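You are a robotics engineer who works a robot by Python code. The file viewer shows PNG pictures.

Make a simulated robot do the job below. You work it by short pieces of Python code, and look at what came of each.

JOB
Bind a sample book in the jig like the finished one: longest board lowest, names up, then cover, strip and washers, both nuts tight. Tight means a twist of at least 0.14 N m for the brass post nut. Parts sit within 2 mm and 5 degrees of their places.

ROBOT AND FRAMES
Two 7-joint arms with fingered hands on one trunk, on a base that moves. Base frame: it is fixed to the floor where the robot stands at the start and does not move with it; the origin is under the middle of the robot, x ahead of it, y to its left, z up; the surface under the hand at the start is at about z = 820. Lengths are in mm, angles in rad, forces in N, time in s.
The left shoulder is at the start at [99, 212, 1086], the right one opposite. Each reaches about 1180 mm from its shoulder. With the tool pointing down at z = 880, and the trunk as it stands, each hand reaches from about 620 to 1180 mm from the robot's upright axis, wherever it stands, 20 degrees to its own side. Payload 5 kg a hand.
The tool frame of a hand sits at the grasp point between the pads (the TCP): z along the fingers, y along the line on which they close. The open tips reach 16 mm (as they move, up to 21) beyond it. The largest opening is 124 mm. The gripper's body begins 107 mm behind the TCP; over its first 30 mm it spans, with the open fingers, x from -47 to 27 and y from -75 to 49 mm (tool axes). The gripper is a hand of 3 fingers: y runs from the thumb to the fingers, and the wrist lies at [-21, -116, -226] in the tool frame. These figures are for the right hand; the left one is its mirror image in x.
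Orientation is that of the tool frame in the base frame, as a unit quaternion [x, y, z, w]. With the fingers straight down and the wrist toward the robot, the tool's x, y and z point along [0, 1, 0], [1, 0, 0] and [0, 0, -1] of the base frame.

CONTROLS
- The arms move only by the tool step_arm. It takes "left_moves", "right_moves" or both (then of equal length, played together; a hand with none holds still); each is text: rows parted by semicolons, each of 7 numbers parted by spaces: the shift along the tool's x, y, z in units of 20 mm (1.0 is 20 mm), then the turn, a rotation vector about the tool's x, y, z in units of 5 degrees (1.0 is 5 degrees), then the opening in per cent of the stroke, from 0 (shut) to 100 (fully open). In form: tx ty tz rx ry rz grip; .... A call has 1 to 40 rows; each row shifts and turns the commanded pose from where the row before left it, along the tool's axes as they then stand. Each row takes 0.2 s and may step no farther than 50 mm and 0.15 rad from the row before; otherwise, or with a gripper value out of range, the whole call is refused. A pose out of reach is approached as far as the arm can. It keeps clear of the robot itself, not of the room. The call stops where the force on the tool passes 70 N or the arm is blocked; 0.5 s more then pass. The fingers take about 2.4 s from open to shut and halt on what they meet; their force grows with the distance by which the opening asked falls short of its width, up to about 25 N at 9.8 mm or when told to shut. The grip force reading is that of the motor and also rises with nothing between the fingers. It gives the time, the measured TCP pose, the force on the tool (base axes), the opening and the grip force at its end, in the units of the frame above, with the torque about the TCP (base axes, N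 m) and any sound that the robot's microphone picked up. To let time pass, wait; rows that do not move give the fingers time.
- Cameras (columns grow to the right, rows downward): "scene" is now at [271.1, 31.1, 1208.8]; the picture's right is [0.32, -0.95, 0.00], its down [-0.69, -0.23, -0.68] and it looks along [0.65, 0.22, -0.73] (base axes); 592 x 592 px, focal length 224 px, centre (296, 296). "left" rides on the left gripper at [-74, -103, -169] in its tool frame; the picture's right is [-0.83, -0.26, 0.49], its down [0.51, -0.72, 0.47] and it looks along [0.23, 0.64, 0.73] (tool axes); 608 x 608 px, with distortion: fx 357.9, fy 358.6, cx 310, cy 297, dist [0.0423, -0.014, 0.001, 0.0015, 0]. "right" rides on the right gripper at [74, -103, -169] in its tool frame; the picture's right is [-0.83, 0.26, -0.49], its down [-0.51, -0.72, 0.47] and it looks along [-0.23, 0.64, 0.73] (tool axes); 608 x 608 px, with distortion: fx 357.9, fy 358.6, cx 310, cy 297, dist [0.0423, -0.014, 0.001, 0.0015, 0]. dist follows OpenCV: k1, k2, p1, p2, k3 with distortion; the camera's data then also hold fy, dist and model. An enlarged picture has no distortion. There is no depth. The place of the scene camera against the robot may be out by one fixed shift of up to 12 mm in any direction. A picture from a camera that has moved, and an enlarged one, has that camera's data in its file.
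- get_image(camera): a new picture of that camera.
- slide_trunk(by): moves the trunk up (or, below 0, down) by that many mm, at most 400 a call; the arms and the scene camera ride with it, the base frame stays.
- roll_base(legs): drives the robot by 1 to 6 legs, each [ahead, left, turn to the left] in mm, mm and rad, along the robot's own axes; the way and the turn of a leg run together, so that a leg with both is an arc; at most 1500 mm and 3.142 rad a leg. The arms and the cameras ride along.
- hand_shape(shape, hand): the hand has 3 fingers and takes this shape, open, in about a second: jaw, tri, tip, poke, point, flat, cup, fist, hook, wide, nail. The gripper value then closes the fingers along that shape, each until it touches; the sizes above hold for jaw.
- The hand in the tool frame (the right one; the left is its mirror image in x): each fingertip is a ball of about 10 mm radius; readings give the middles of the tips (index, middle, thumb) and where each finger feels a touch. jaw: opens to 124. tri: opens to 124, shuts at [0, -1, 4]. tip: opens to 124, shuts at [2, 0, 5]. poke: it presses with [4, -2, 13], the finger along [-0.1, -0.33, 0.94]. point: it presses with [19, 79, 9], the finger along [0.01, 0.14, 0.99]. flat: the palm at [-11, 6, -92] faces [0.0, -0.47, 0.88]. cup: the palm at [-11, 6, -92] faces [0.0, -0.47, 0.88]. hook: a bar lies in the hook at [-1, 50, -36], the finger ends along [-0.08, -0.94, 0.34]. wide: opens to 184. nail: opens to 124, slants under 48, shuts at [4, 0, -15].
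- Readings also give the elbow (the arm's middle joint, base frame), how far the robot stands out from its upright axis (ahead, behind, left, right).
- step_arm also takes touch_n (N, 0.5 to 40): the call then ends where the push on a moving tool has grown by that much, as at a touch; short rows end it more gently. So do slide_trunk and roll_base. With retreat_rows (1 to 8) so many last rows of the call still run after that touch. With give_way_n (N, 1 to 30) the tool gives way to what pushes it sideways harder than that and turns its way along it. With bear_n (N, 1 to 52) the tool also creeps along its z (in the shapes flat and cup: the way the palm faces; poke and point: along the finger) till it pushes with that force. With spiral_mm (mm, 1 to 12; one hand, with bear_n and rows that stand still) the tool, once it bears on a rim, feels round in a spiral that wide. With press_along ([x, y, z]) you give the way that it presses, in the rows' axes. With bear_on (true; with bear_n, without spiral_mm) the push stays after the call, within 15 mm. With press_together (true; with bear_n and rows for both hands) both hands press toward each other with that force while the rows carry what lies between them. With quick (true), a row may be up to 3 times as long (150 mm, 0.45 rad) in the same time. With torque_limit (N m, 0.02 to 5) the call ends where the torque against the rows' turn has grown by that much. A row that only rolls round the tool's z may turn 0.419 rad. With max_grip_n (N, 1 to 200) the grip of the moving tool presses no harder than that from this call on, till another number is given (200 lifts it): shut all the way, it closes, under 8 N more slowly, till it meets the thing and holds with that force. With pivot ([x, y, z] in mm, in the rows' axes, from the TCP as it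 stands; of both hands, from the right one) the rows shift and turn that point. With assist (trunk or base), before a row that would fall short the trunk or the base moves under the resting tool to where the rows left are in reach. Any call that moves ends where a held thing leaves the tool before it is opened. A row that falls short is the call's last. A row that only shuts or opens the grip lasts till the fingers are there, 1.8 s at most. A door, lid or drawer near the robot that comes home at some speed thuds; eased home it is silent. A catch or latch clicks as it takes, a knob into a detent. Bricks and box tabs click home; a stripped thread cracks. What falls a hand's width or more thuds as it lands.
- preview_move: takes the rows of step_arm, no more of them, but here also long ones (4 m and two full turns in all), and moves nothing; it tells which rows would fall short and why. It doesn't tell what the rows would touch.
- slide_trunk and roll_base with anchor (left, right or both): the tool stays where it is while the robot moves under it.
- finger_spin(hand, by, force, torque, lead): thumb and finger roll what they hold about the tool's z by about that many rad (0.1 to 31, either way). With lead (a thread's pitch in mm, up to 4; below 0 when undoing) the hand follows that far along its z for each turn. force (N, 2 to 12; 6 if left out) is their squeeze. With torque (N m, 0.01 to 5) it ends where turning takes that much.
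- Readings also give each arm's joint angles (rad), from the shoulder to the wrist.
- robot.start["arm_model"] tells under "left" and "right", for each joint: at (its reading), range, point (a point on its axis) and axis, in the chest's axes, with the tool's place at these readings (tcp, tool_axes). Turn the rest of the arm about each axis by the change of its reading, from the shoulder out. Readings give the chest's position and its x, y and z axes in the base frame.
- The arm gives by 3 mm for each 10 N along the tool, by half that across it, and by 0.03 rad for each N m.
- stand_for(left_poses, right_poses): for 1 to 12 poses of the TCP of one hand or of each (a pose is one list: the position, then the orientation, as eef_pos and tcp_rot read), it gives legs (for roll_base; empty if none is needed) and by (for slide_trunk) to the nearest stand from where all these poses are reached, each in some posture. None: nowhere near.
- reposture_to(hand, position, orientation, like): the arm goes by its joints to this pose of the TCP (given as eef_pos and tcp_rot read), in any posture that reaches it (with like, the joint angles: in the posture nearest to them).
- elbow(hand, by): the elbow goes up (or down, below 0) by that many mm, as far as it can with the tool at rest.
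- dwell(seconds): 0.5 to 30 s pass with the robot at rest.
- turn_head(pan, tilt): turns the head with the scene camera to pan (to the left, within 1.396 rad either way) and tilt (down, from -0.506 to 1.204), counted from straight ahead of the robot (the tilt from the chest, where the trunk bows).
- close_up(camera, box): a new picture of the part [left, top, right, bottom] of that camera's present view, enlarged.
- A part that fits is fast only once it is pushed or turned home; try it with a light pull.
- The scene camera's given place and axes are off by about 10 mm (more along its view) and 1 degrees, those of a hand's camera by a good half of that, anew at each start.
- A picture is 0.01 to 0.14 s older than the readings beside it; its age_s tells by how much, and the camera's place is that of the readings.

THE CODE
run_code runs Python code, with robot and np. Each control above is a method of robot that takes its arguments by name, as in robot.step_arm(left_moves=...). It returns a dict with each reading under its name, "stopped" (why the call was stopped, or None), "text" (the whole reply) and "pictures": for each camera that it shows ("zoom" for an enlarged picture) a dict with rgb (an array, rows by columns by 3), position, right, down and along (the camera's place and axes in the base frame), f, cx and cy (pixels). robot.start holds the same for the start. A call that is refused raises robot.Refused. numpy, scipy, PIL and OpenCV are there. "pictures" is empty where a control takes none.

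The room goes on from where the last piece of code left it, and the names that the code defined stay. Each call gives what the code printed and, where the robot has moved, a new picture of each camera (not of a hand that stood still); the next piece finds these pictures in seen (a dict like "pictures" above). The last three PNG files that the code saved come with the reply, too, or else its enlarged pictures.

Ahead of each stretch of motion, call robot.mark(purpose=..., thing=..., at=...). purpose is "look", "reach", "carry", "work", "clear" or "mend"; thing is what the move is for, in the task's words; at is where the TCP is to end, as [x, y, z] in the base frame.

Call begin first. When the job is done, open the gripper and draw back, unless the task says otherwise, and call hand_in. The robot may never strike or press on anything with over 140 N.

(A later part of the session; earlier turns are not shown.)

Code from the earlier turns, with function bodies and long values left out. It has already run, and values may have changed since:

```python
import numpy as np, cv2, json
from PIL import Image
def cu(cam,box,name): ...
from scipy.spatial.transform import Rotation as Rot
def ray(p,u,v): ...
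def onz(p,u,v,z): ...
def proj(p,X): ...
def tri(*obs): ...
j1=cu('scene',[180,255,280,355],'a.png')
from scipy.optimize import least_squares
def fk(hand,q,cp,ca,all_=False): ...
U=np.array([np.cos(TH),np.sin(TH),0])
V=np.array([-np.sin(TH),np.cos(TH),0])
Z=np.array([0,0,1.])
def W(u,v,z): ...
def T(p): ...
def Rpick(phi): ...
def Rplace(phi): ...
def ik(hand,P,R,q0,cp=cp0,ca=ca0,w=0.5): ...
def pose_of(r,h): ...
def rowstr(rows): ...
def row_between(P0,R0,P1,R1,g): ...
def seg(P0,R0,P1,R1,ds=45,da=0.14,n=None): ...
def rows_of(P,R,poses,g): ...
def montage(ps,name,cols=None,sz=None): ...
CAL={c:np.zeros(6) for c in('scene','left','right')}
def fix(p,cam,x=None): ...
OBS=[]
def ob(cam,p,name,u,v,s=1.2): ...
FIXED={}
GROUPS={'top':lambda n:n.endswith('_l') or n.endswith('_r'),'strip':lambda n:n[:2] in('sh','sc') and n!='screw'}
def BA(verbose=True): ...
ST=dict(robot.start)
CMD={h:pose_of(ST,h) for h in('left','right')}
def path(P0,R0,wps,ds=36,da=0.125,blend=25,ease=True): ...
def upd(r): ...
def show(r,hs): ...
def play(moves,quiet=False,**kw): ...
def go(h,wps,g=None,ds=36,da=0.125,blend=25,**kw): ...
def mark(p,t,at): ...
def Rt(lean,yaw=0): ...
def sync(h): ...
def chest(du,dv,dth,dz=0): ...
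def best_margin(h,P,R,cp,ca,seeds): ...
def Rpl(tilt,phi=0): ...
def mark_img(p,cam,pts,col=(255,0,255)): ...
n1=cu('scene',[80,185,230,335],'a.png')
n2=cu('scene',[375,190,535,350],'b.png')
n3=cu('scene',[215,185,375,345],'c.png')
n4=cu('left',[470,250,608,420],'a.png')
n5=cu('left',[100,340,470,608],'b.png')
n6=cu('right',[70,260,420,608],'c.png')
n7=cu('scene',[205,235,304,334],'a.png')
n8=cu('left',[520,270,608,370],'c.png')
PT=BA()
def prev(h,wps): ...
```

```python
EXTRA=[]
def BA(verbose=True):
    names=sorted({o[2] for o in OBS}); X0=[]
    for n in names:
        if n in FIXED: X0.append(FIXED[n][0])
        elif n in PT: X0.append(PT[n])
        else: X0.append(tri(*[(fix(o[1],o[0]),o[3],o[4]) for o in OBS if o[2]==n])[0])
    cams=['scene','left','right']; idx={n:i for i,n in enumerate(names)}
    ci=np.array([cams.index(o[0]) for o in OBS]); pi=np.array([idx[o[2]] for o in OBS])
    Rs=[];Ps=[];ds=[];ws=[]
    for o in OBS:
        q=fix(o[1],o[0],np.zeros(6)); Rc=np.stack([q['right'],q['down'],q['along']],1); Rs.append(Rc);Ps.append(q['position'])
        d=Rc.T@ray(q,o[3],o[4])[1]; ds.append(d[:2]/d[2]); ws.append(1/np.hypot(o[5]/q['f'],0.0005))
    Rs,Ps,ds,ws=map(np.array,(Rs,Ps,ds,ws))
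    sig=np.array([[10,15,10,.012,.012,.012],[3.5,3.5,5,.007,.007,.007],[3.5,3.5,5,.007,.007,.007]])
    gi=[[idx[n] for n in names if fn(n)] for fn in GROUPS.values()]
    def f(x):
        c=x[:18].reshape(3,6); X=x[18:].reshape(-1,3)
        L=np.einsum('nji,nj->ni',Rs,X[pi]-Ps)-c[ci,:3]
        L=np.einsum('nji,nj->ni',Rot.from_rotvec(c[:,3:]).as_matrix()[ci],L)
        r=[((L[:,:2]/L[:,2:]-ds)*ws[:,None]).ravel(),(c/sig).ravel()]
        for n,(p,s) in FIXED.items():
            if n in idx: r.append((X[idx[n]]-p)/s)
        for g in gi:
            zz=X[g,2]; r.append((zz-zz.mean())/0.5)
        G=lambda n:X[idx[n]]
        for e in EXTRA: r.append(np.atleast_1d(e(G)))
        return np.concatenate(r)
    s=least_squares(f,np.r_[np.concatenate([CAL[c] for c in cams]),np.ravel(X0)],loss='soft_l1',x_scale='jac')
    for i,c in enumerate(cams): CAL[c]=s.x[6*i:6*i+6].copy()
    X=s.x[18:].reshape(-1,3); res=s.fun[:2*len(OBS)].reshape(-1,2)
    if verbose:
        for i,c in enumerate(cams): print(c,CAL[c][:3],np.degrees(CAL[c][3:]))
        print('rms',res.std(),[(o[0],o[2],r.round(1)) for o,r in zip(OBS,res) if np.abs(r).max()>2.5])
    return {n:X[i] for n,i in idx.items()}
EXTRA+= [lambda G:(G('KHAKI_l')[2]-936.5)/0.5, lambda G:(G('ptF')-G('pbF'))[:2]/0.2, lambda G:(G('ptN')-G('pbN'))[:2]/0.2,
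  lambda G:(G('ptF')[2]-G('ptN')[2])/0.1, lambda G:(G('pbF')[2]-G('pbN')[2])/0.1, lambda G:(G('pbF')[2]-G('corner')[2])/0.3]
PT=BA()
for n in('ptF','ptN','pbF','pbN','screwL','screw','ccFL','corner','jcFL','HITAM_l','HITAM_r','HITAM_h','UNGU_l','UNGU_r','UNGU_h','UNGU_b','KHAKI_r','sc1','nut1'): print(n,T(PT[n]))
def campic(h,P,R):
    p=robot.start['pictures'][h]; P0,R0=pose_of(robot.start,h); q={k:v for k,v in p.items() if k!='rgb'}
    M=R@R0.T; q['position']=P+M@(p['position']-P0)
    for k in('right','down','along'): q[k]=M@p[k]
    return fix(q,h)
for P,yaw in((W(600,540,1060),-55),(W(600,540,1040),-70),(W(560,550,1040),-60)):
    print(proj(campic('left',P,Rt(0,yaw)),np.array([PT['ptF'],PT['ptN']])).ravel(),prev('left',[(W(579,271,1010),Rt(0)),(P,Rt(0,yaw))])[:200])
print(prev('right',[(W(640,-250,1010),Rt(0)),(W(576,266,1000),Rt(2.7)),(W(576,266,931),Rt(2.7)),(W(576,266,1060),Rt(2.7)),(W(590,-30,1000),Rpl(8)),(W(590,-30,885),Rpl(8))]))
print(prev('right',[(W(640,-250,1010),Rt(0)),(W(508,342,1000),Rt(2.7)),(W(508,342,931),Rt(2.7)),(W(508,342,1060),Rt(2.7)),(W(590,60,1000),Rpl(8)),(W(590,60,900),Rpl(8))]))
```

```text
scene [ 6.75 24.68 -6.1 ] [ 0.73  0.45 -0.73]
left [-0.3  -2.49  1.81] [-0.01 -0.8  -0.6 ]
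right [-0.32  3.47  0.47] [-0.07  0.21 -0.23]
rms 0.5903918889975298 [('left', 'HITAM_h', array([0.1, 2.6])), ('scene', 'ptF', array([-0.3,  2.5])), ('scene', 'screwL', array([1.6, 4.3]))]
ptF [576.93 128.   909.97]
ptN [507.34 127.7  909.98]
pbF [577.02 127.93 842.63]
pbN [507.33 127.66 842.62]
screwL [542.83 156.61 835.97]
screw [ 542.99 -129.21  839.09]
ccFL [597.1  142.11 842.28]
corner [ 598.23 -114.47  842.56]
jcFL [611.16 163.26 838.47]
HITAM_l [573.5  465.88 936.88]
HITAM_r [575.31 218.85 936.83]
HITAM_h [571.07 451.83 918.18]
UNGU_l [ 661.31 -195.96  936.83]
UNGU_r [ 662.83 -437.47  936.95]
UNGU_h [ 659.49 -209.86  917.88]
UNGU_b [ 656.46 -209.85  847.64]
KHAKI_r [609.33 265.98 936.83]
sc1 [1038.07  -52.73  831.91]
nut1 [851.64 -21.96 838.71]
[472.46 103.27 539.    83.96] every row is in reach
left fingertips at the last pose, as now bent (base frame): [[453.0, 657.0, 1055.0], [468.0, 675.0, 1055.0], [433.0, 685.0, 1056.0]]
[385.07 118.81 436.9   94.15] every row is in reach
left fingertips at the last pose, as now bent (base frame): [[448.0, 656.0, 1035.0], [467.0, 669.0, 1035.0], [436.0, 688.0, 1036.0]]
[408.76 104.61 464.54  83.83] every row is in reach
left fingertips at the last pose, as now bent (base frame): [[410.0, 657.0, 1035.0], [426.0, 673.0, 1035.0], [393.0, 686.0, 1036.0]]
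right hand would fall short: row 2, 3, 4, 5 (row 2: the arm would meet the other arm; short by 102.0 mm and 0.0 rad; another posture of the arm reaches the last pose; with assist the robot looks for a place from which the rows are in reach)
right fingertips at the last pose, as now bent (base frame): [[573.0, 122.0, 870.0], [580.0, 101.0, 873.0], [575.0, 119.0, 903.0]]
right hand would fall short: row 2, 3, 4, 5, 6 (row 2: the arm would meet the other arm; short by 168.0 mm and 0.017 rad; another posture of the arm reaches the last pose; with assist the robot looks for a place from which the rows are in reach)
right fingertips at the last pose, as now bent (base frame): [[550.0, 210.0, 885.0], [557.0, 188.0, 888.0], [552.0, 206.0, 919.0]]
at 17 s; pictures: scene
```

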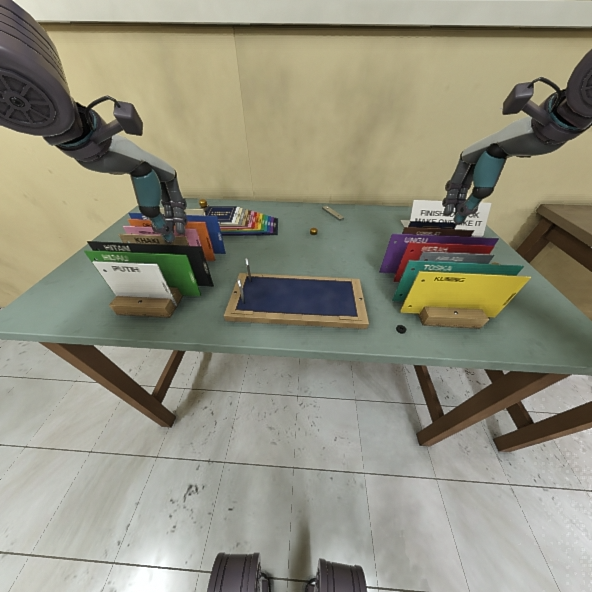

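```python
pl=path(*CMD['left'],[(W(580,290,1020),Rt(1,-8)),(W(600,540,1060),Rt(0,-55))],ds=30,blend=40)
pr=path(*CMD['right'],[(W(640,-230,1005),Rt(0.5)),(W(585,50,1000),Rt(2))],ds=32,blend=40)
print(len(pl),len(pr))
mark('reach','longest board (HITAM)',W(585,50,1000))
r=play({'left':(pl,None),'right':(pr,None)})
print(prev('right',[(W(576,266,1000),Rt(2.7)),(W(576,266,931),Rt(2.7)),(W(576,266,1060),Rt(2.7)),(W(590,-30,1000),Rpl(8)),(W(590,-30,885),Rpl(8))]))
print(prev('right',[(W(508,342,1000),Rt(2.7)),(W(508,342,931),Rt(2.7)),(W(508,342,1060),Rt(2.7)),(W(590,60,1000),Rpl(8)),(W(590,60,900),Rpl(8))]))
print(prev('right',[(W(710,290,1000),Rt(2.7)),(W(710,290,931),Rt(2.7)),(W(710,290,1060),Rt(2.7)),(W(590,0,1000),Rpl(8)),(W(590,0,900),Rpl(8))]))
def full(cam):
    return robot.get_image(camera=cam)['pictures'][cam]
def zoom_at(cam,X,half=None,F=None):
    F=F or full(cam); u,v=proj(fix(F,cam),np.array(X)).mean(0); n=F['rgb'].shape[0]; half=half or int(np.ceil(n/12))
    l=int(np.clip(round(u-half),0,n-2*half)); t=int(np.clip(round(v-half),0,n-2*half))
    return robot.close_up(camera=cam,box=[l,t,l+2*half,t+2*half])['pictures']['zoom']
o1=zoom_at('right',[PT['ptF'],PT['ptN']],80); o2=zoom_at('left',[PT['ptF'],PT['ptN'],PT['pbF'],PT['pbN']],60)
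Image.fromarray(mark_img(o1,'right',PT.values())).save('a.png');Image.fromarray(mark_img(o2,'left',PT.values())).save('b.png')
```

```text
13 14
left uvz [ 599.98  542.25 1060.3 ] err [-0.02  2.25  0.3 ] [-0.36  0.05 -0.21] open 12.6 gf 0.1 F [0.2, -0.2, 0.0] Tq [-0.03, 0.02, 0.07] elbow [ 124.89  674.21 1171.4 ] q [-0.106, 1.773, 0.995, 1.541, 2.185, -1.368, -0.803]
right uvz [ 585.78   49.61 1001.  ] err [ 0.78 -0.39  1.  ] [-0.1  -0.19 -0.12] open 12.2 gf 0.1 F [0.0, -0.3, 0.5] Tq [0.0, 0.0, 0.01] elbow [ 461.15 -401.14 1126.8 ] q [2.267, 0.483, -1.319, 2.075, 1.134, -1.778, 1.487]
  t 19.7 stopped: None ["left joints allow a turn about the tool's z of: [2.094, -4.014]", "right joints allow a turn about the tool's z of: [1.92, -4.189]"]
every row is in reach
right fingertips at the last pose, as now bent (base frame): [[573.0, 122.0, 870.0], [579.0, 101.0, 873.0], [575.0, 119.0, 903.0]]
every row is in reach
right fingertips at the last pose, as now bent (base frame): [[550.0, 210.0, 885.0], [557.0, 188.0, 888.0], [552.0, 207.0, 919.0]]
every row is in reach
right fingertips at the last pose, as now bent (base frame): [[565.0, 151.0, 885.0], [572.0, 130.0, 888.0], [567.0, 148.0, 918.0]]
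at 20 s; pictures: scene, right, left, a.png, b.png
```

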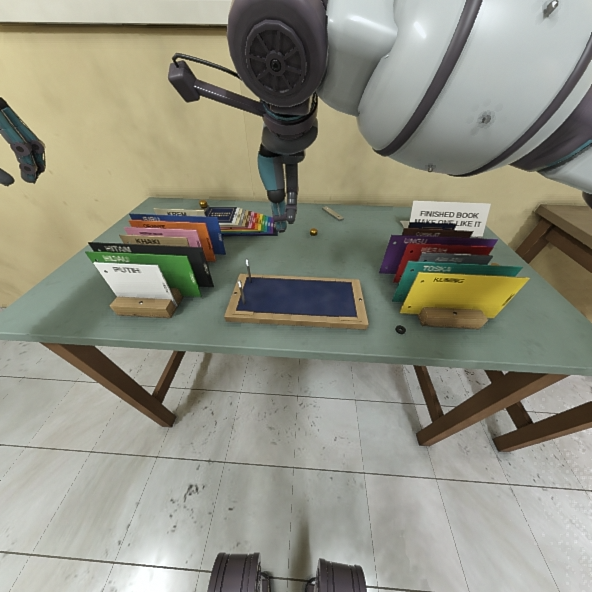

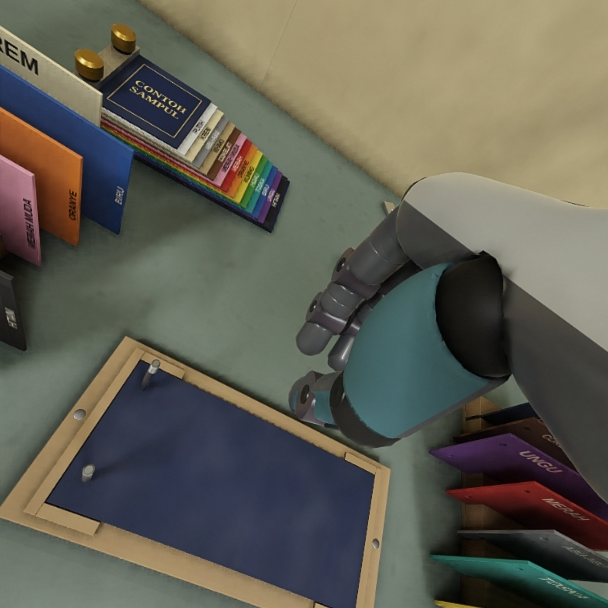

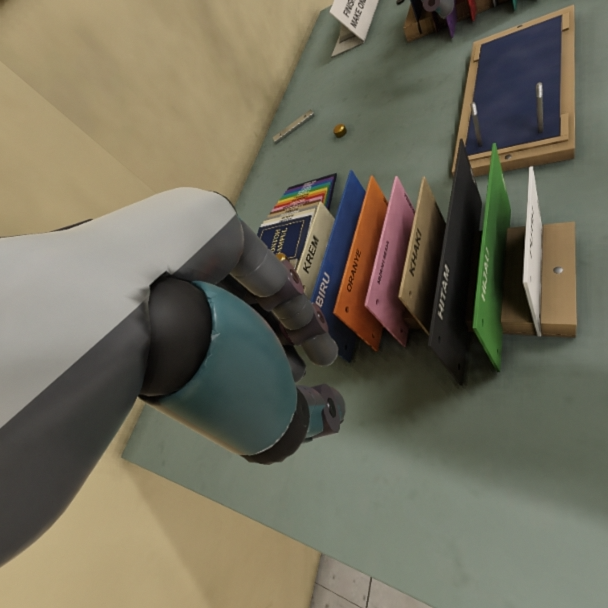

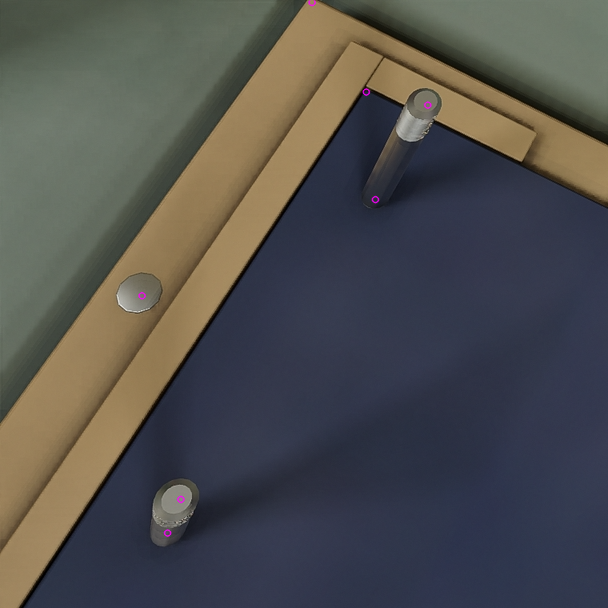

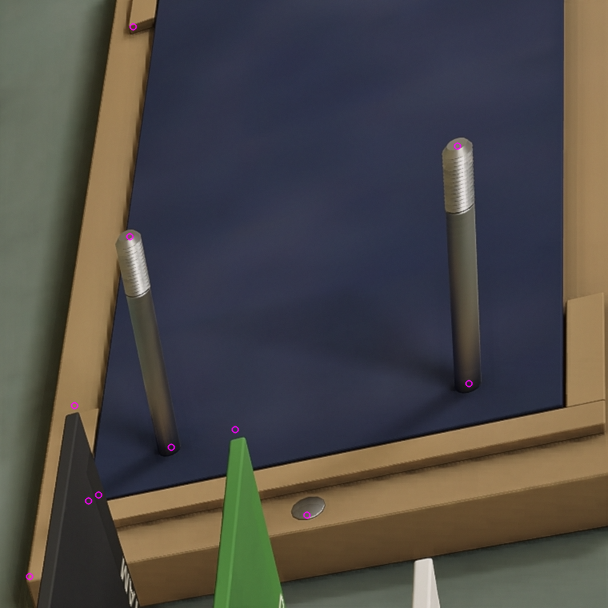

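```python
for n,uv in dict(ptF=(425,103),ptN=(177,499),screwL=(139.5,293),ccFL=(364,91)).items(): ob('right',o1,n,*uv,0.8)
for n,uv in dict(ptF=(129,236),ptN=(459,144.5),pbF=(167,448),pbN=(467,383),screwL=(308,508),HITAM_r=(73,413),HIJAU_r=(238,438)).items(): ob('left',o2,n,*uv,1)
PT=BA()
for n in('ptF','ptN','pbF','pbN','HITAM_l','HITAM_r','HITAM_h','KHAKI_r','KHAKI_l','HIJAU_r'): print(n,T(PT[n]))
sync('right')
mark('reach','longest board (HITAM)',W(573.5,266,956))
r=go('right',[(W(576,225,995),Rt(2.7,0.4)),(W(574.5,266,975),Rt(2.7,0.4)),(W(574,266,956),Rt(2.7,0.4))],ds=30,blend=20)
o3=zoom_at('left',[pose_of(ST,'right')[0]],60);o4=zoom_at('right',[pose_of(ST,'right')[0]],80)
P,R=pose_of(ST,'right'); tips=list(P+np.array(ST['right_fingertips'])@R.T)
Image.fromarray(mark_img(o3,'left',list(PT.values())+tips)).save('a.png');Image.fromarray(mark_img(o4,'right',list(PT.values())+tips)).save('b.png')
```

```text
scene [ 5.91 23.91 -6.2 ] [ 0.69  0.49 -0.7 ]
left [-1.11 -2.74  2.21] [-0.02 -0.75 -0.6 ]
right [0.13 2.9  0.64] [-0.1   0.14 -0.24]
rms 0.5756676759438529 [('left', 'HITAM_h', array([0.1, 2.6]))]
ptF [577.32 128.55 910.48]
ptN [507.53 128.14 910.5 ]
pbF [577.49 128.46 842.95]
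pbN [507.64 128.09 842.95]
HITAM_l [574.09 466.38 936.8 ]
HITAM_r [576.12 219.59 936.19]
HITAM_h [571.56 452.15 918.45]
KHAKI_r [609.93 266.3  936.73]
KHAKI_l [608.93 419.44 936.62]
HIJAU_r [542.23 238.32 935.82]
right uvz [575.01 265.59 956.7 ] err [ 1.01 -0.41  0.7 ] [ 0.17 -0.11 -0.11] open 12.2 gf 0.0 F [-0.5, 0.7, 0.6] Tq [-0.01, 0.03, -0.02] elbow [ 496.93 -202.47 1164.9 ] q [2.367, 0.051, -1.513, 1.761, 1.147, -1.676, 1.672]
  t 22.3 stopped: None ["right joints allow a turn about the tool's z of: [1.92, -4.189]"]
at 22 s; pictures: scene, right, a.png, b.png
```

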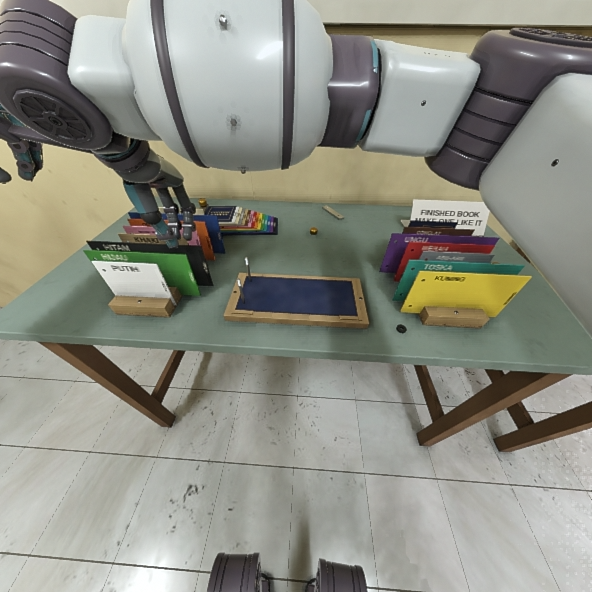

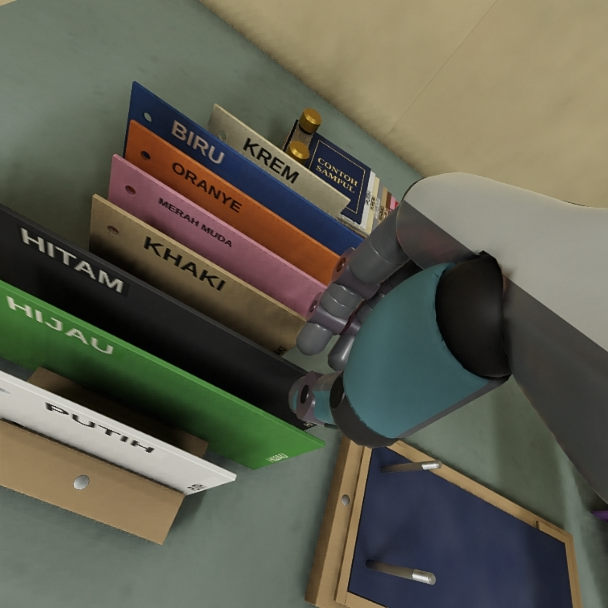

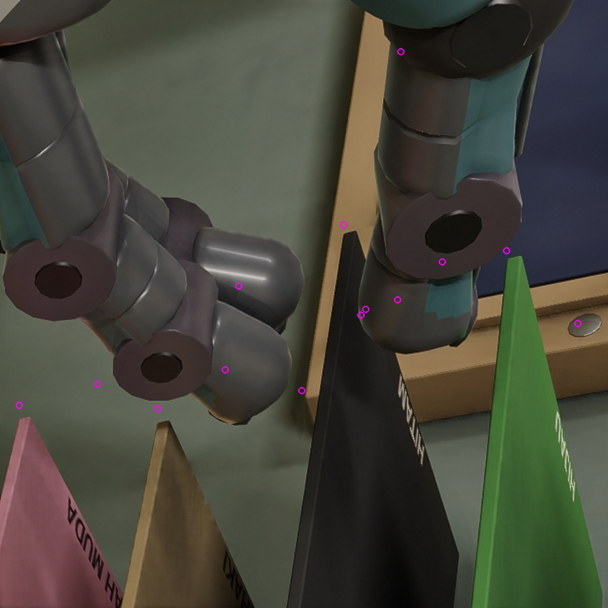

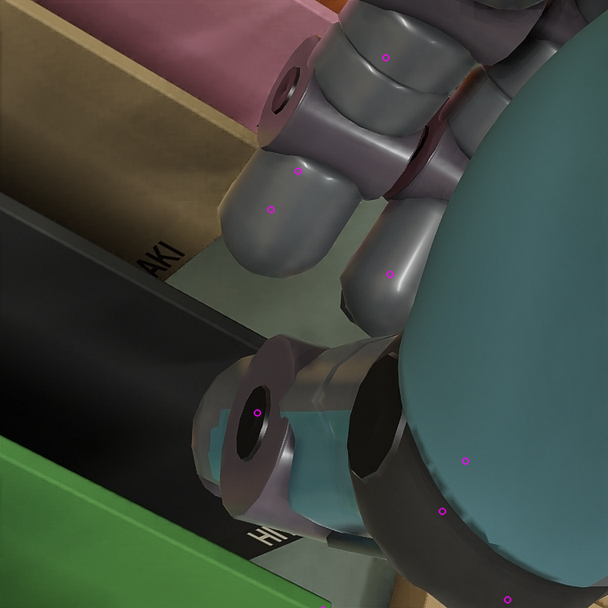

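```python
sync('right'); P,R=CMD['right']
tgt=W(573.0,266,931.0)
mark('reach','longest board (HITAM)',tgt)
r=play({'right':(seg(P,R,tgt,R,n=6),10)},touch_n=3)
print(r['right_fingertips'],r.get('right_touch'))
if not r['stopped']:
    r=play({'right':([CMD['right']]*3,0)})
    print(r['right_fingertips'],r.get('right_touch'))
o3=zoom_at('left',[pose_of(ST,'right')[0]],60);o4=zoom_at('right',[pose_of(ST,'right')[0]],80)
Image.fromarray(o3['rgb']).save('a.png');Image.fromarray(o4['rgb']).save('b.png')
```

```text
right uvz [572.49 268.2  930.9 ] err [-0.51  2.2  -0.1 ] [ 0.17 -0.11 -0.11] open 12.2 gf 0.1 F [-0.2, 0.1, 0.1] Tq [-0.01, -0.01, -0.01] elbow [ 502.7  -196.94 1154.1 ] q [2.339, 0.049, -1.543, 1.773, 1.117, -1.658, 1.695]
  t 23.9 stopped: None ["right joints allow a turn about the tool's z of: [1.745, -4.189]"]
[[8.0, 16.2, 5.3], [-15.0, 16.1, 4.0], [0.2, -17.0, 4.7]] None
right uvz [572.46 268.11 931.  ] err [-0.54  2.11  0.  ] [ 0.15 -0.27 -0.27] open 1.1 gf 25.1 F [0.0, 0.2, -0.2] Tq [0.05, -0.04, -0.02] elbow [ 502.7  -196.94 1154.1 ] q [2.339, 0.049, -1.543, 1.775, 1.115, -1.66, 1.696]
  t 25.4 stopped: None ["right joints allow a turn about the tool's z of: [1.745, -4.189]"]
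[[8.1, 9.2, 5.2], [-14.5, 9.8, 4.0], [-0.2, -8.5, 2.4]] [[7.9, 3.3, 5.7], [-15.3, 1.7, 5.3], [-0.4, -1.2, 2.2]]
at 25 s; pictures: scene, right, a.png, b.png
```

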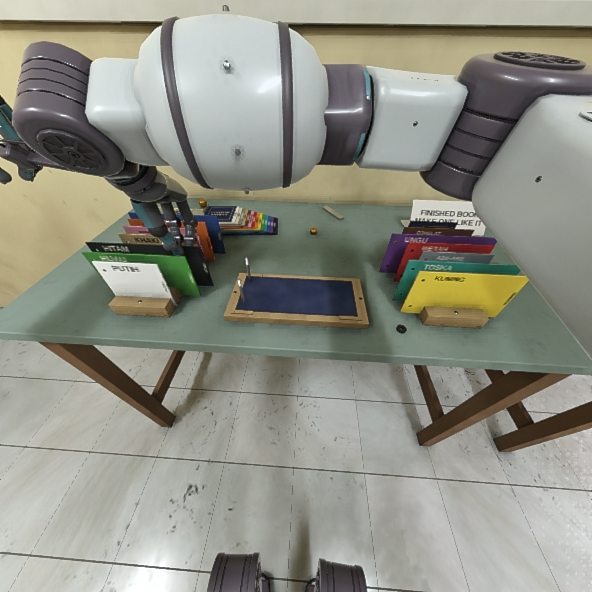

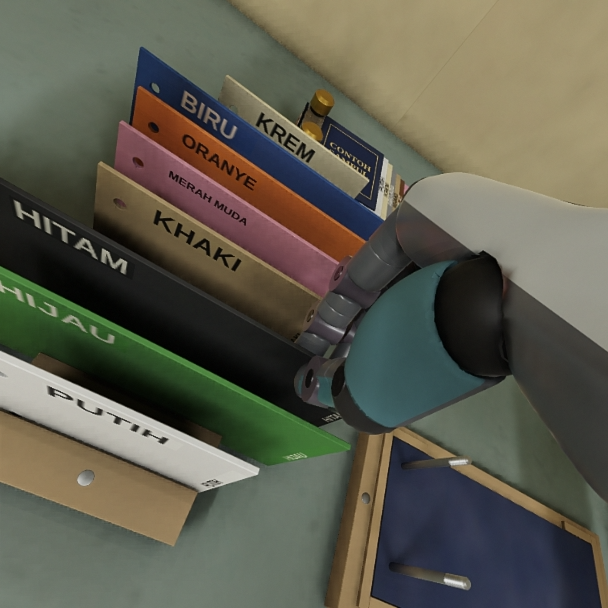

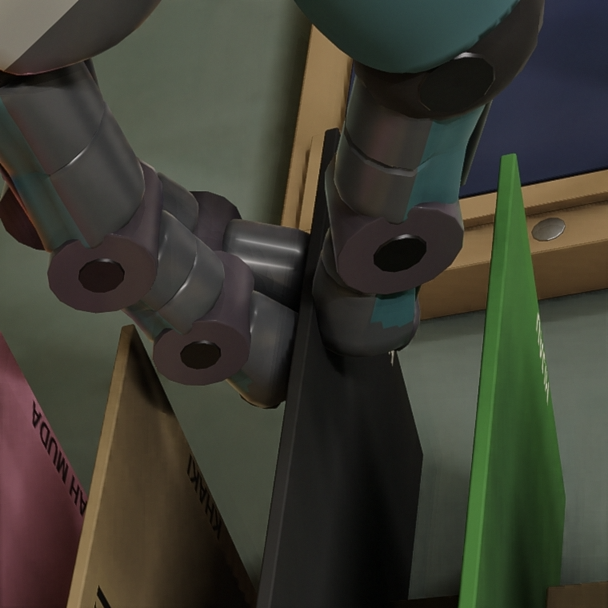

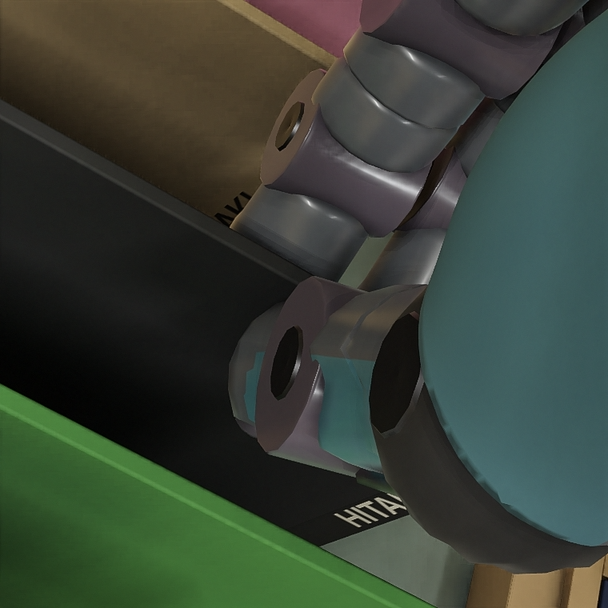

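```python
sync('right'); P,R=CMD['right']
up=P-R[:,2]*130
mark('carry','longest board (HITAM)',up)
ps=[(P-R[:,2]*d,R) for d in(5,14,28,48,74,100,120,130)]
r=play({'right':(ps,0)})
print(r['right_fingertips'],r.get('right_touch'))
```

```text
right uvz [ 579.54  267.52 1060.7 ] err [ 0.95 -0.63 -0.16] [ 0.26 -0.04 -0.27] open 1.2 gf 25.0 F [-0.7, 0.6, -1.1] Tq [-0.04, 0.0, -0.02] elbow [ 486.74 -191.57 1220.5 ] q [2.468, 0.035, -1.407, 1.672, 1.25, -1.742, 1.58]
  t 27.4 stopped: None ["right joints allow a turn about the tool's z of: [1.745, -3.316]"]
[[6.8, 9.0, 4.3], [-15.3, 9.1, 3.7], [-0.2, -8.5, 2.4]] [[7.1, 3.5, 3.9], [-15.1, 2.4, 3.9], [-1.1, -1.1, 2.8]]
at 27 s; pictures: scene, right
```

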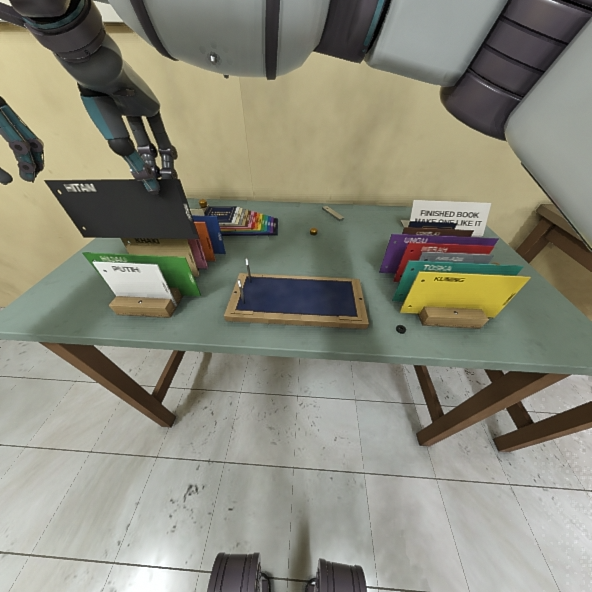

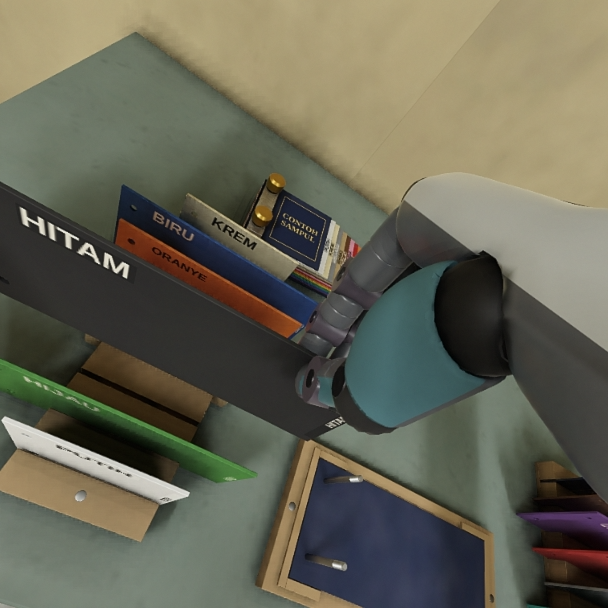

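```python
PM=(PT['ptF']+PT['ptN'])/2
def board_pts(xh,L,y=0):
    xs=np.linspace(xh+14-L,xh+14,12); return np.array([[x,y,z] for x in xs for z in(-5.5,50,104.5)])
def clearance(ps,B,racks=True):
    out=[]
    for P,R in ps:
        X=T(P+B@R.T); c=999
        for (u0,u1,v0,v1,zt) in((495,755,215,470,937),(520,740,-440,-190,937),(495,590,115,140,911)):
            m=(X[:,0]>u0)&(X[:,0]<u1)&(X[:,1]>v0)&(X[:,1]<v1)
            if m.any(): c=min(c,(X[m,2]-zt).min())
        out.append(round(c))
    return out
def hover(hm,R,dz): return PM+Z*dz-R@hm
sync('right')
R=Rpl(8); Ph=hover(np.array([185,0,52]),R,25)
ps=path(*CMD['right'],[(W(585,120,1045),Rt(50)),(Ph+W(0,15,45),Rpl(6)),(Ph,R)],ds=32,da=0.11,blend=35)
print(T(Ph),len(ps),clearance(ps,board_pts(184,248)))
print(robot.preview_move(right_moves=rowstr(rows_of(*CMD['right'],ps,0)))['text'])
mark('carry','longest board (HITAM)',Ph)
r=play({'right':(ps,0)})
print(r['right_fingertips'],r.get('right_touch'))
```

```text
[594.43 -54.85 961.24] 18 [19, 18, 19, 21, 24, 27, 32, 37, 40, 41, 42, 61, 89, 85, 77, 54, 35, 26]
every row is in reach
right fingertips at the last pose, as now bent (base frame): [[582.0, 99.0, 951.0], [588.0, 78.0, 954.0], [585.0, 95.0, 969.0]]
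right uvz [594.12 -55.52 959.3 ] err [-0.31 -0.67 -1.94] [ 0.25 -0.07 -0.22] open 0.0 gf 24.8 F [0.7, -0.4, -1.0] Tq [-0.07, -0.05, -0.02] elbow [ 477.38 -314.03 1208.1 ] q [2.515, 0.276, -2.196, 1.169, 2.615, -2.004, 0.806]
  t 31.3 stopped: None ["right joints allow a turn about the tool's z of: [0.175, -2.269]"]
[[8.0, 8.6, 4.8], [-16.0, 9.4, 3.9], [-0.2, -8.5, 2.4]] [[7.6, 2.5, 4.8], [-16.8, 2.1, 4.1], [-0.5, -0.7, 3.2]]
at 31 s; pictures: scene, right
```

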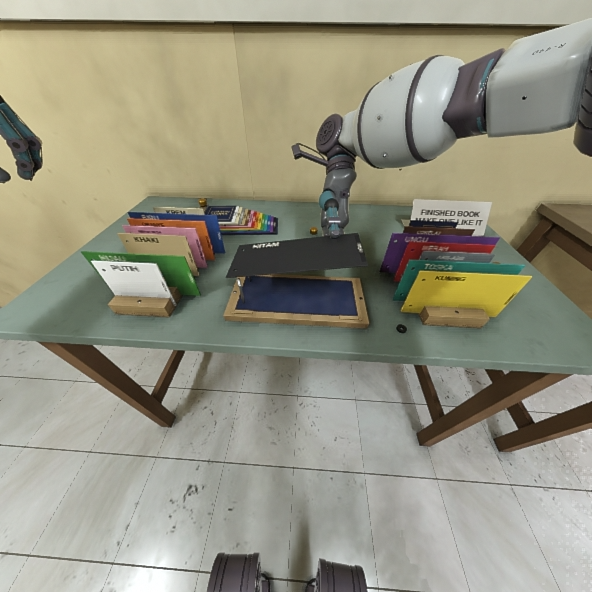

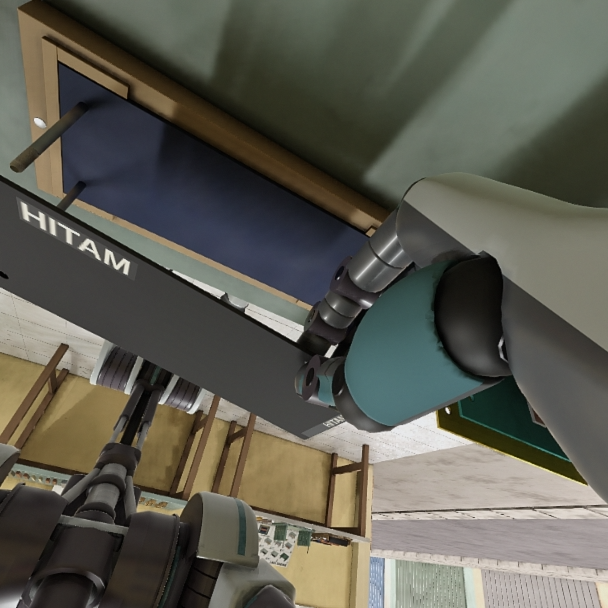

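```python
def look3(dz=10,hs=50,hl=60):
    pts=[PT['ptF']+Z*dz,PT['ptN']+Z*dz]
    a=zoom_at('scene',pts,hs); b=zoom_at('left',pts,hl); c=zoom_at('right',pts,75)
    return a,b,c
def gam(im,g=0.6): return (255*(im/255.)**g).astype(np.uint8)
a,b,c=look3(15)
for p,f,cam in((a,'a.png','scene'),(b,'b.png','left'),(c,'c.png','right')):
    q=dict(p);q['rgb']=gam(p['rgb']); Image.fromarray(mark_img(q,cam,[PT[n] for n in('ptF','ptN','pbF','pbN','screwL')])).save(f)
```

```text
at 31 s; pictures: a.png, b.png, c.png
```

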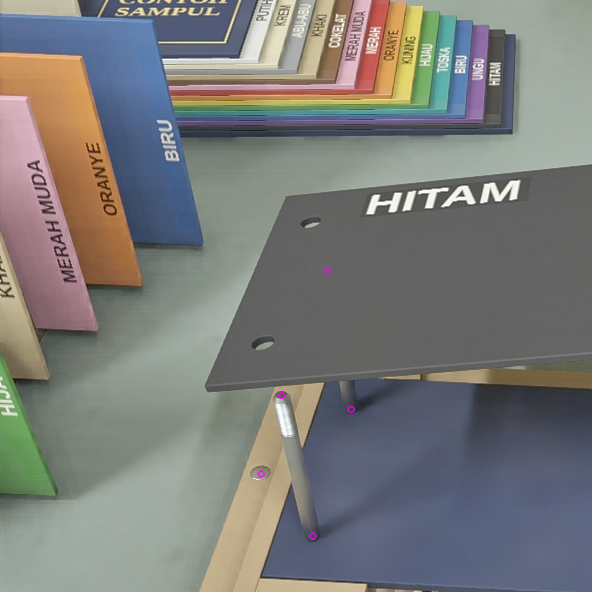

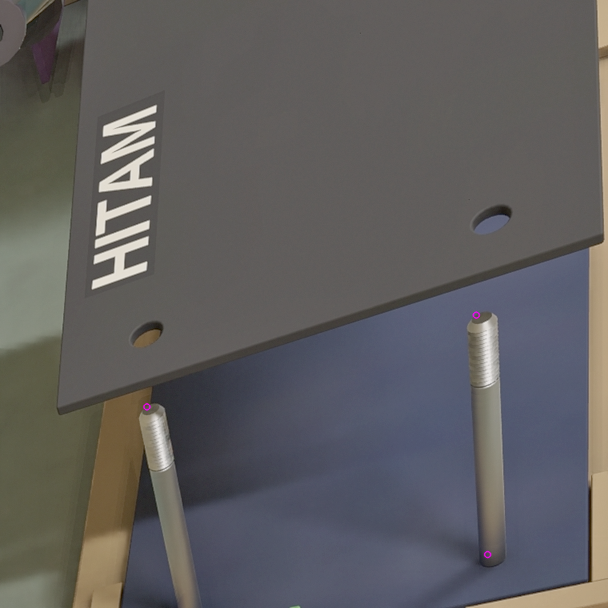

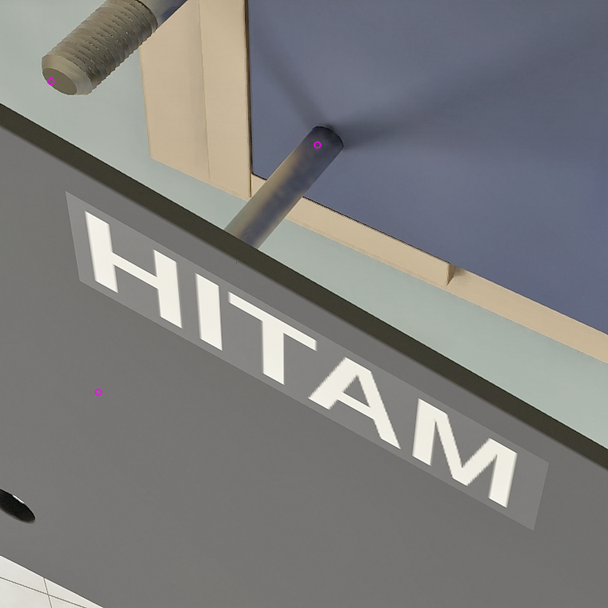

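```python
from scipy.ndimage import map_coordinates
from scipy.optimize import minimize
def circ(C,n,r,k=36):
    n=n/np.linalg.norm(n); a=np.cross(n,V+0.01*U); a/=np.linalg.norm(a); b=np.cross(n,a); t=np.linspace(0,2*np.pi,k,endpoint=False)
    return C+r*(np.outer(np.cos(t),a)+np.outer(np.sin(t),b))
def find_ring(p,cam,C,n,r=4.0,rad=40,guess=None,w=1.6,uni=0.8):
    q=fix(p,cam); E=proj(q,circ(C,n,r)); c0=proj(q,C)[0]; E=E-c0
    tg=np.roll(E,-1,0)-np.roll(E,1,0); N=np.c_[tg[:,1],-tg[:,0]]; N/=np.linalg.norm(N,axis=1)[:,None]
    if (N*E).sum()<0: N=-N
    im=cv2.GaussianBlur((255*(p['rgb']/255.)**0.6).astype(np.float32),(0,0),0.8)
    if guess is not None: c0=np.array(guess,float)
    def samp(X): return np.stack([map_coordinates(im[...,k],[X[...,1],X[...,0]],order=1,mode='nearest') for k in range(3)],-1)
    def score(cs):
        cs=np.atleast_2d(cs)[:,None,:]
        o=samp(cs+E+w*N); i=samp(cs+E-w*N); o2=samp(cs+E+(w+2.5)*N)
        med=np.median(o2,axis=1,keepdims=True)
        di=np.minimum(np.linalg.norm(i-med,axis=-1),28); do=np.minimum(np.linalg.norm(o-med,axis=-1),28); d2=np.minimum(np.linalg.norm(o2-med,axis=-1),28)
        return (di-do-uni*d2).mean(1)
    g=np.arange(-rad,rad+1,1.5); G=np.stack(np.meshgrid(g,g),-1).reshape(-1,2)+c0
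    s=score(G); c=G[s.argmax()]
    g=np.arange(-2.5,2.51,0.25); G=np.stack(np.meshgrid(g,g),-1).reshape(-1,2)+c
    s=score(G); wgt=np.exp((s-s.max())/0.4); c=(G*wgt[:,None]).sum(0)/wgt.sum()
    return c,float(s.max()),E+c
def draw(p,curves=(),pts=(),g=0.6):
    im=gam(p['rgb'],g).copy()
    for E in curves: cv2.polylines(im,[np.round(E*16).astype(np.int32)],True,(0,255,0),1,cv2.LINE_AA,4)
    for x in pts: cv2.circle(im,(int(round(x[0]*16)),int(round(x[1]*16))),2*16,(255,0,255),1,cv2.LINE_AA,4)
    return im
P,R=pose_of(ST,'right'); nb=-R[:,1]
H0=[P+R@np.array([185,0,17]),P+R@np.array([185,0,87])]
res={}
for p,cam in((a,'scene'),(b,'left')):
    res[cam]=[find_ring(p,cam,h,nb) for h in H0]; print(cam,[(x[0],round(x[1],1)) for x in res[cam]])
for nm in('ptF','ptN'):
    x=find_ring(b,'left',PT[nm],Z,r=2.0,rad=9,w=1.2,uni=0); print(nm,x[:2],proj(fix(b,'left'),PT[nm]))
    res['left'].append(x)
ia=draw(a,[x[2] for x in res['scene']]); ib=draw(b,[x[2] for x in res['left']])
Image.fromarray(cv2.resize(ia[190:440,200:400],None,fx=3,fy=3,interpolation=cv2.INTER_CUBIC)).save('a.png')
Image.fromarray(cv2.resize(ib[180:480,100:540],None,fx=2.5,fy=2.5,interpolation=cv2.INTER_CUBIC)).save('b.png')
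```

```text
scene [(array([310.07, 221.92]), 24.8), (array([262.37, 342.72]), 24.6)]
left [(array([147.1 , 333.32]), 21.9), (array([491.93, 218.71]), 20.8)]
ptF (array([146.54, 417.01]), 4.102426052093506) [[146.41 406.35]]
ptN (array([481.12, 316.68]), 11.402444839477539) [[475.83 314.6 ]]
at 31 s; pictures: a.png, b.png
```

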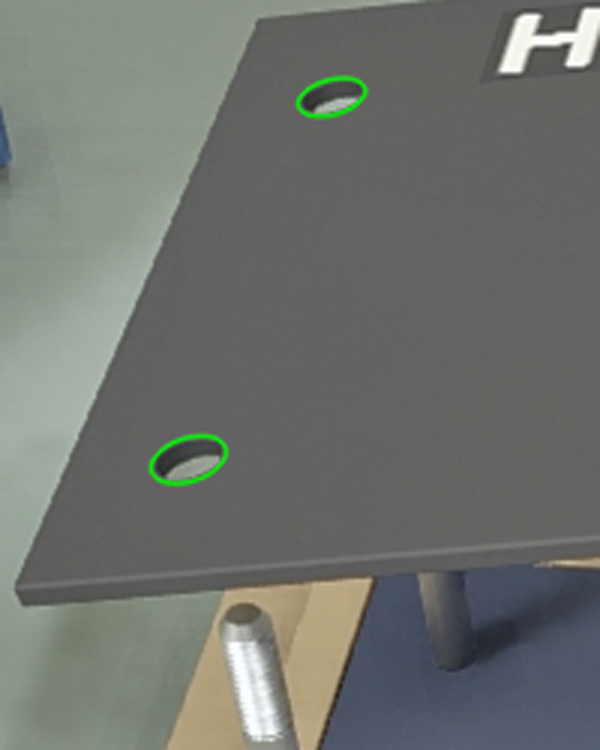

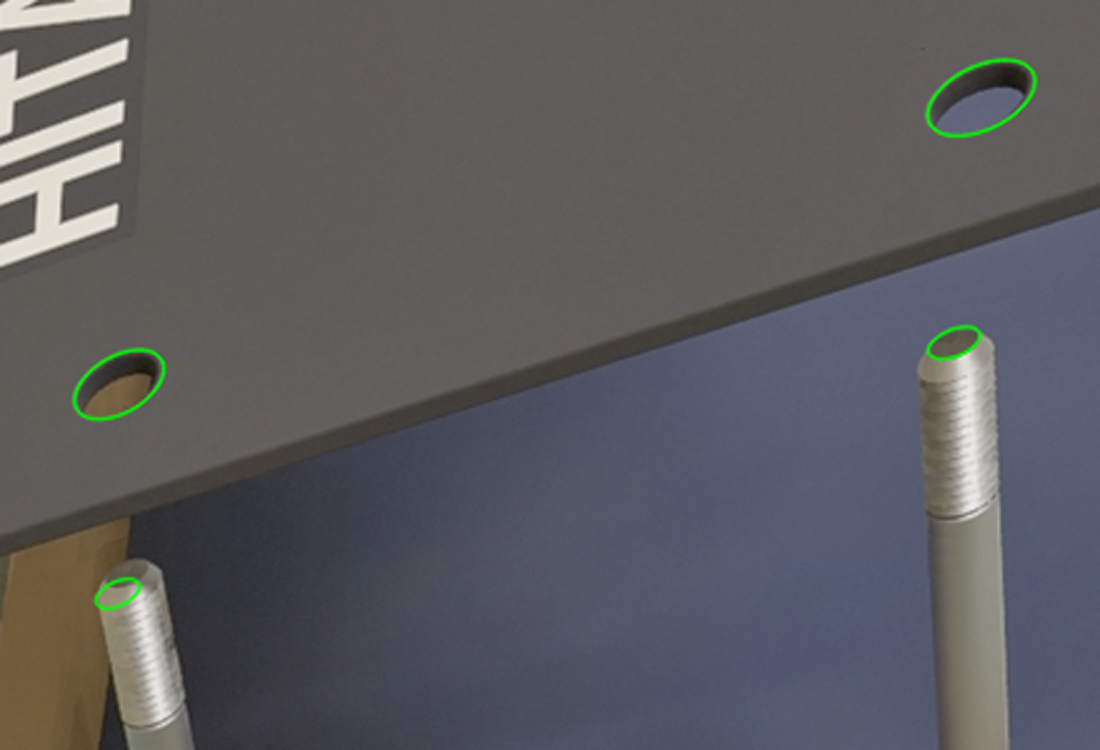

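```python
def box_at(cam,X,half):
    F=full(cam); u,v=proj(fix(F,cam),np.array(X)).mean(0); n=F['rgb'].shape[0]
    l=int(np.clip(round(u-half),0,n-2*half)); t=int(np.clip(round(v-half),0,n-2*half)); return [l,t,l+2*half,t+2*half]
pp=[PT['ptF'],PT['ptN'],PT['pbF'],PT['pbN']]
BOX={'scene':box_at('scene',[PT['ptF']+15*Z,PT['ptN']+15*Z],50),'left':box_at('left',pp,60)}
def zb(cam): return robot.close_up(camera=cam,box=BOX[cam])['pictures']['zoom']
REF={c:zb(c) for c in BOX}
print(BOX,[ (p['f'],p['cx'],p['cy']) for p in(a,REF['scene'],b,REF['left'])])
BREF={'scene':np.array([281.3,394.7])-proj(fix(a,'scene'),PT['ptN'])[0],
      'left':((np.array([481.3,316.5])-proj(fix(b,'left'),PT['ptN'])[0])+(np.array([152.5,408.5])-proj(fix(b,'left'),PT['ptF'])[0]))/2}
print(BREF)
def hp(im):
    g=np.log(im.astype(np.float32).mean(2)+8); return cv2.GaussianBlur(g,(0,0),1.0)-cv2.GaussianBlur(g,(0,0),6)
def bias(p,cam):
    ref=REF[cam]; c0=proj(fix(ref,cam),PT['screwL'])[0]; c1=proj(fix(p,cam),PT['screwL'])[0]
    hw,hh=(30,20) if cam=='left' else (14,11); x,y=np.round(c0).astype(int); s=25
    t=hp(ref['rgb'])[y-hh:y+hh+1,x-hw:x+hw+1]; x1,y1=np.round(c1).astype(int)
    w=hp(p['rgb'])[y1-hh-s:y1+hh+s+1,x1-hw-s:x1+hw+s+1]
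    m=cv2.matchTemplate(w,t,cv2.TM_CCOEFF_NORMED); j,i=np.unravel_index(m.argmax(),m.shape)
    def sub(l,c,r): return 0.5*(l-r)/(l-2*c+r)
    di=sub(m[j,i-1],m[j,i],m[j,i+1]) if 0<i<m.shape[1]-1 else 0; dj=sub(m[j-1,i],m[j,i],m[j+1,i]) if 0<j<m.shape[0]-1 else 0
    d=np.array([x1+i+di-s-x,y1+j+dj-s-y]); return BREF[cam]+d-(c1-c0),float(m.max())
def measure(hg,rad=40,save=True):
    """hg: guessed holes (far, near) in tool frame; returns the holes (top face) in the base frame"""
    P,R=pose_of(ST,'right'); H0=[P+R@h for h in hg]
    n=np.cross(H0[0]-P,H0[1]-P); n*=np.sign(n[2])/np.linalg.norm(n)
    obs=[[],[]]; ims=[]; info=[]
    for cam in('scene','left'):
        p=zb(cam); bs,q=bias(p,cam); cur=[]
        if q<0.6: bs=BREF[cam]
        for k in(0,1):
            c,s,E=find_ring(p,cam,H0[k],n,rad=rad*(0.6 if cam=='scene' else 1),guess=proj(fix(p,cam),H0[k])[0]+bs); obs[k].append((fix(p,cam),*(c-bs))); cur.append(E); info.append(round(s))
        tips=proj(fix(p,cam),np.array([PT['ptF'],PT['ptN']]))+bs
        ims.append(draw(p,cur,tips)); info.append((cam,bs.round(1).tolist(),round(q,2)))
    H=[];rs=[]
    for o in obs: X,e=tri(*o); H.append(X); rs.append(e[0])
    H=np.array(H)
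    n=np.cross(H[0]-(P+R@PIN),H[1]-(P+R@PIN)); n*=np.sign(n[2])/np.linalg.norm(n)
    if save: montage(ims,'m.png')
    Hm=H-1.4*n
    print('holes-tips F',T(Hm[0]-PT['ptF']),'N',T(Hm[1]-PT['ptN']),'dist %.1f'%np.linalg.norm(H[0]-H[1]),'res',rs,'tilt %.1f roll %.1f'%(np.degrees(np.arcsin(n@V)),np.degrees(np.arcsin(n@U))),info)
    ht=(H-P)@R; print('  in tool',ht.ravel())
    return H,n,ht
PIN=np.array([0,-1.0,3.5])
H,n,ht=measure([np.array([185,0,17]),np.array([185,0,87])])
```

```text
{'scene': [191, 212, 291, 312], 'left': [447, 55, 567, 175]} [(1327.2, 621.6, 497.3), (1327.2, 621.6, 497.3), (1855.0, -677.2, 1397.8), (1848.7, -691.1, 1224.6)]
{'scene': array([-0.09, -0.21]), 'left': array([5.78, 2.02])}
holes-tips F [-2.48  2.04 20.51] N [-2.83  1.18 22.32] dist 70.2 res [0.3, 0.1] tilt 8.6 roll 1.3 [25, 24, ('scene', [-0.1, -0.2], 1.0), 23, 21, ('left', [5.8, 2.0], 1.0)]
  in tool [188.18   1.53  19.98 186.4   -0.15  90.11]
at 31 s; pictures: m.png
```

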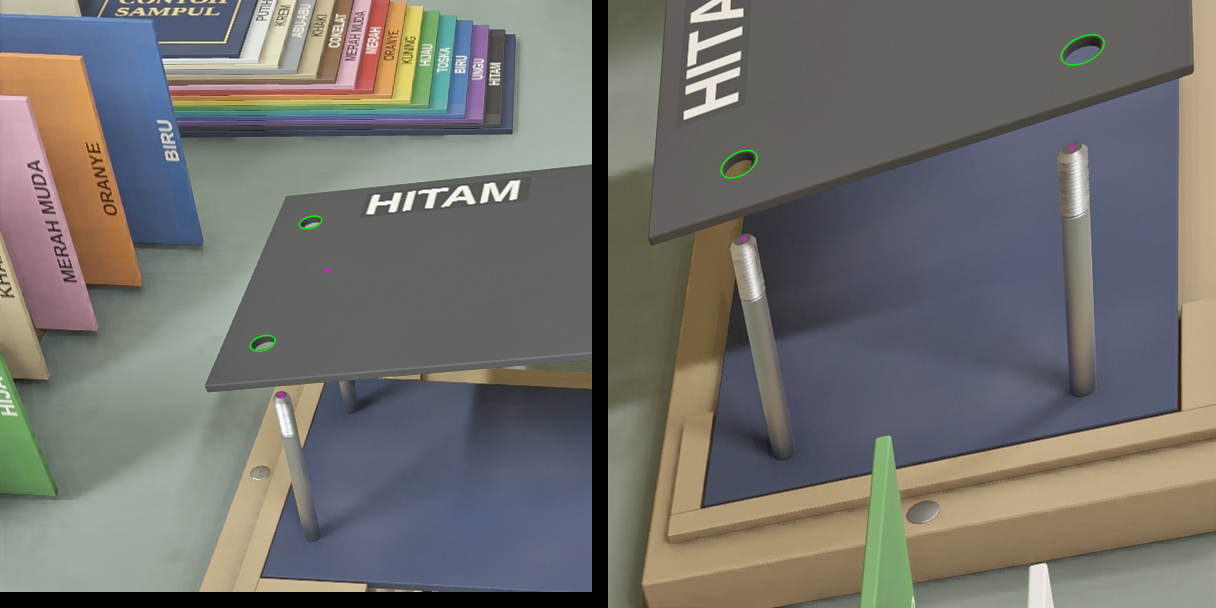

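```python
DP=(PT['ptF']-PT['ptN']); DP[2]=0; DP/=np.linalg.norm(DP); VP=np.cross(Z,DP)
def frame(d,n):
    d=d/np.linalg.norm(d); n=n-(n@d)*d; n/=np.linalg.norm(n); return np.stack([d,np.cross(n,d),n],1)
def target_pose(H,n,dz,tilt=8,roll=-3,rot=True):
    """commanded pose that puts the holes' middle dz above the tips' middle"""
    Fc=frame(H[0]-H[1],n); Ft=Rot.from_rotvec(VP*np.radians(roll)).as_matrix()@Rot.from_rotvec(-DP*np.radians(tilt)).as_matrix()@frame(DP,Z)
    M=Ft@Fc.T if rot else np.eye(3); c=H.mean(0)-1.4*n
    P,R=pose_of(ST,'right'); Pn=PM+Z*dz+M@(P-c)
    return CMD['right'][0]+(Pn-P),M@CMD['right'][1]
sync('right')
Pt,Rt_=target_pose(H,n,7)
mark('carry','longest board (HITAM)',Pt)
r=play({'right':(seg(*CMD['right'],Pt,Rt_,n=3)+[(Pt,Rt_)],0)})
H,n,ht=measure(ht,rad=20)
```

```text
right uvz [590.36 -58.48 948.6 ] err [-1.94 -0.39  1.79] [-0.01 -0.14 -0.07] open 0.0 gf 25.1 F [-0.3, 0.5, -0.3] Tq [-0.06, -0.05, -0.02] elbow [ 477.43 -328.61 1217.8 ] q [2.534, 0.307, -2.189, 1.23, 2.571, -1.922, 0.817]
  t 32.3 stopped: None ["right joints allow a turn about the tool's z of: [0.349, -2.269]"]
holes-tips F [-2.69 -1.37  8.4 ] N [-3.09 -1.92  5.03] dist 70.3 res [0.1, 0.1] tilt 8.7 roll -2.8 [26, 25, ('scene', [0.2, -0.3], 0.99), 25, 21, ('left', [5.6, 1.6], 0.96)]
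  in tool [187.53   2.91  20.58 185.33   0.88  90.78]
at 32 s; pictures: scene, right, m.png
```

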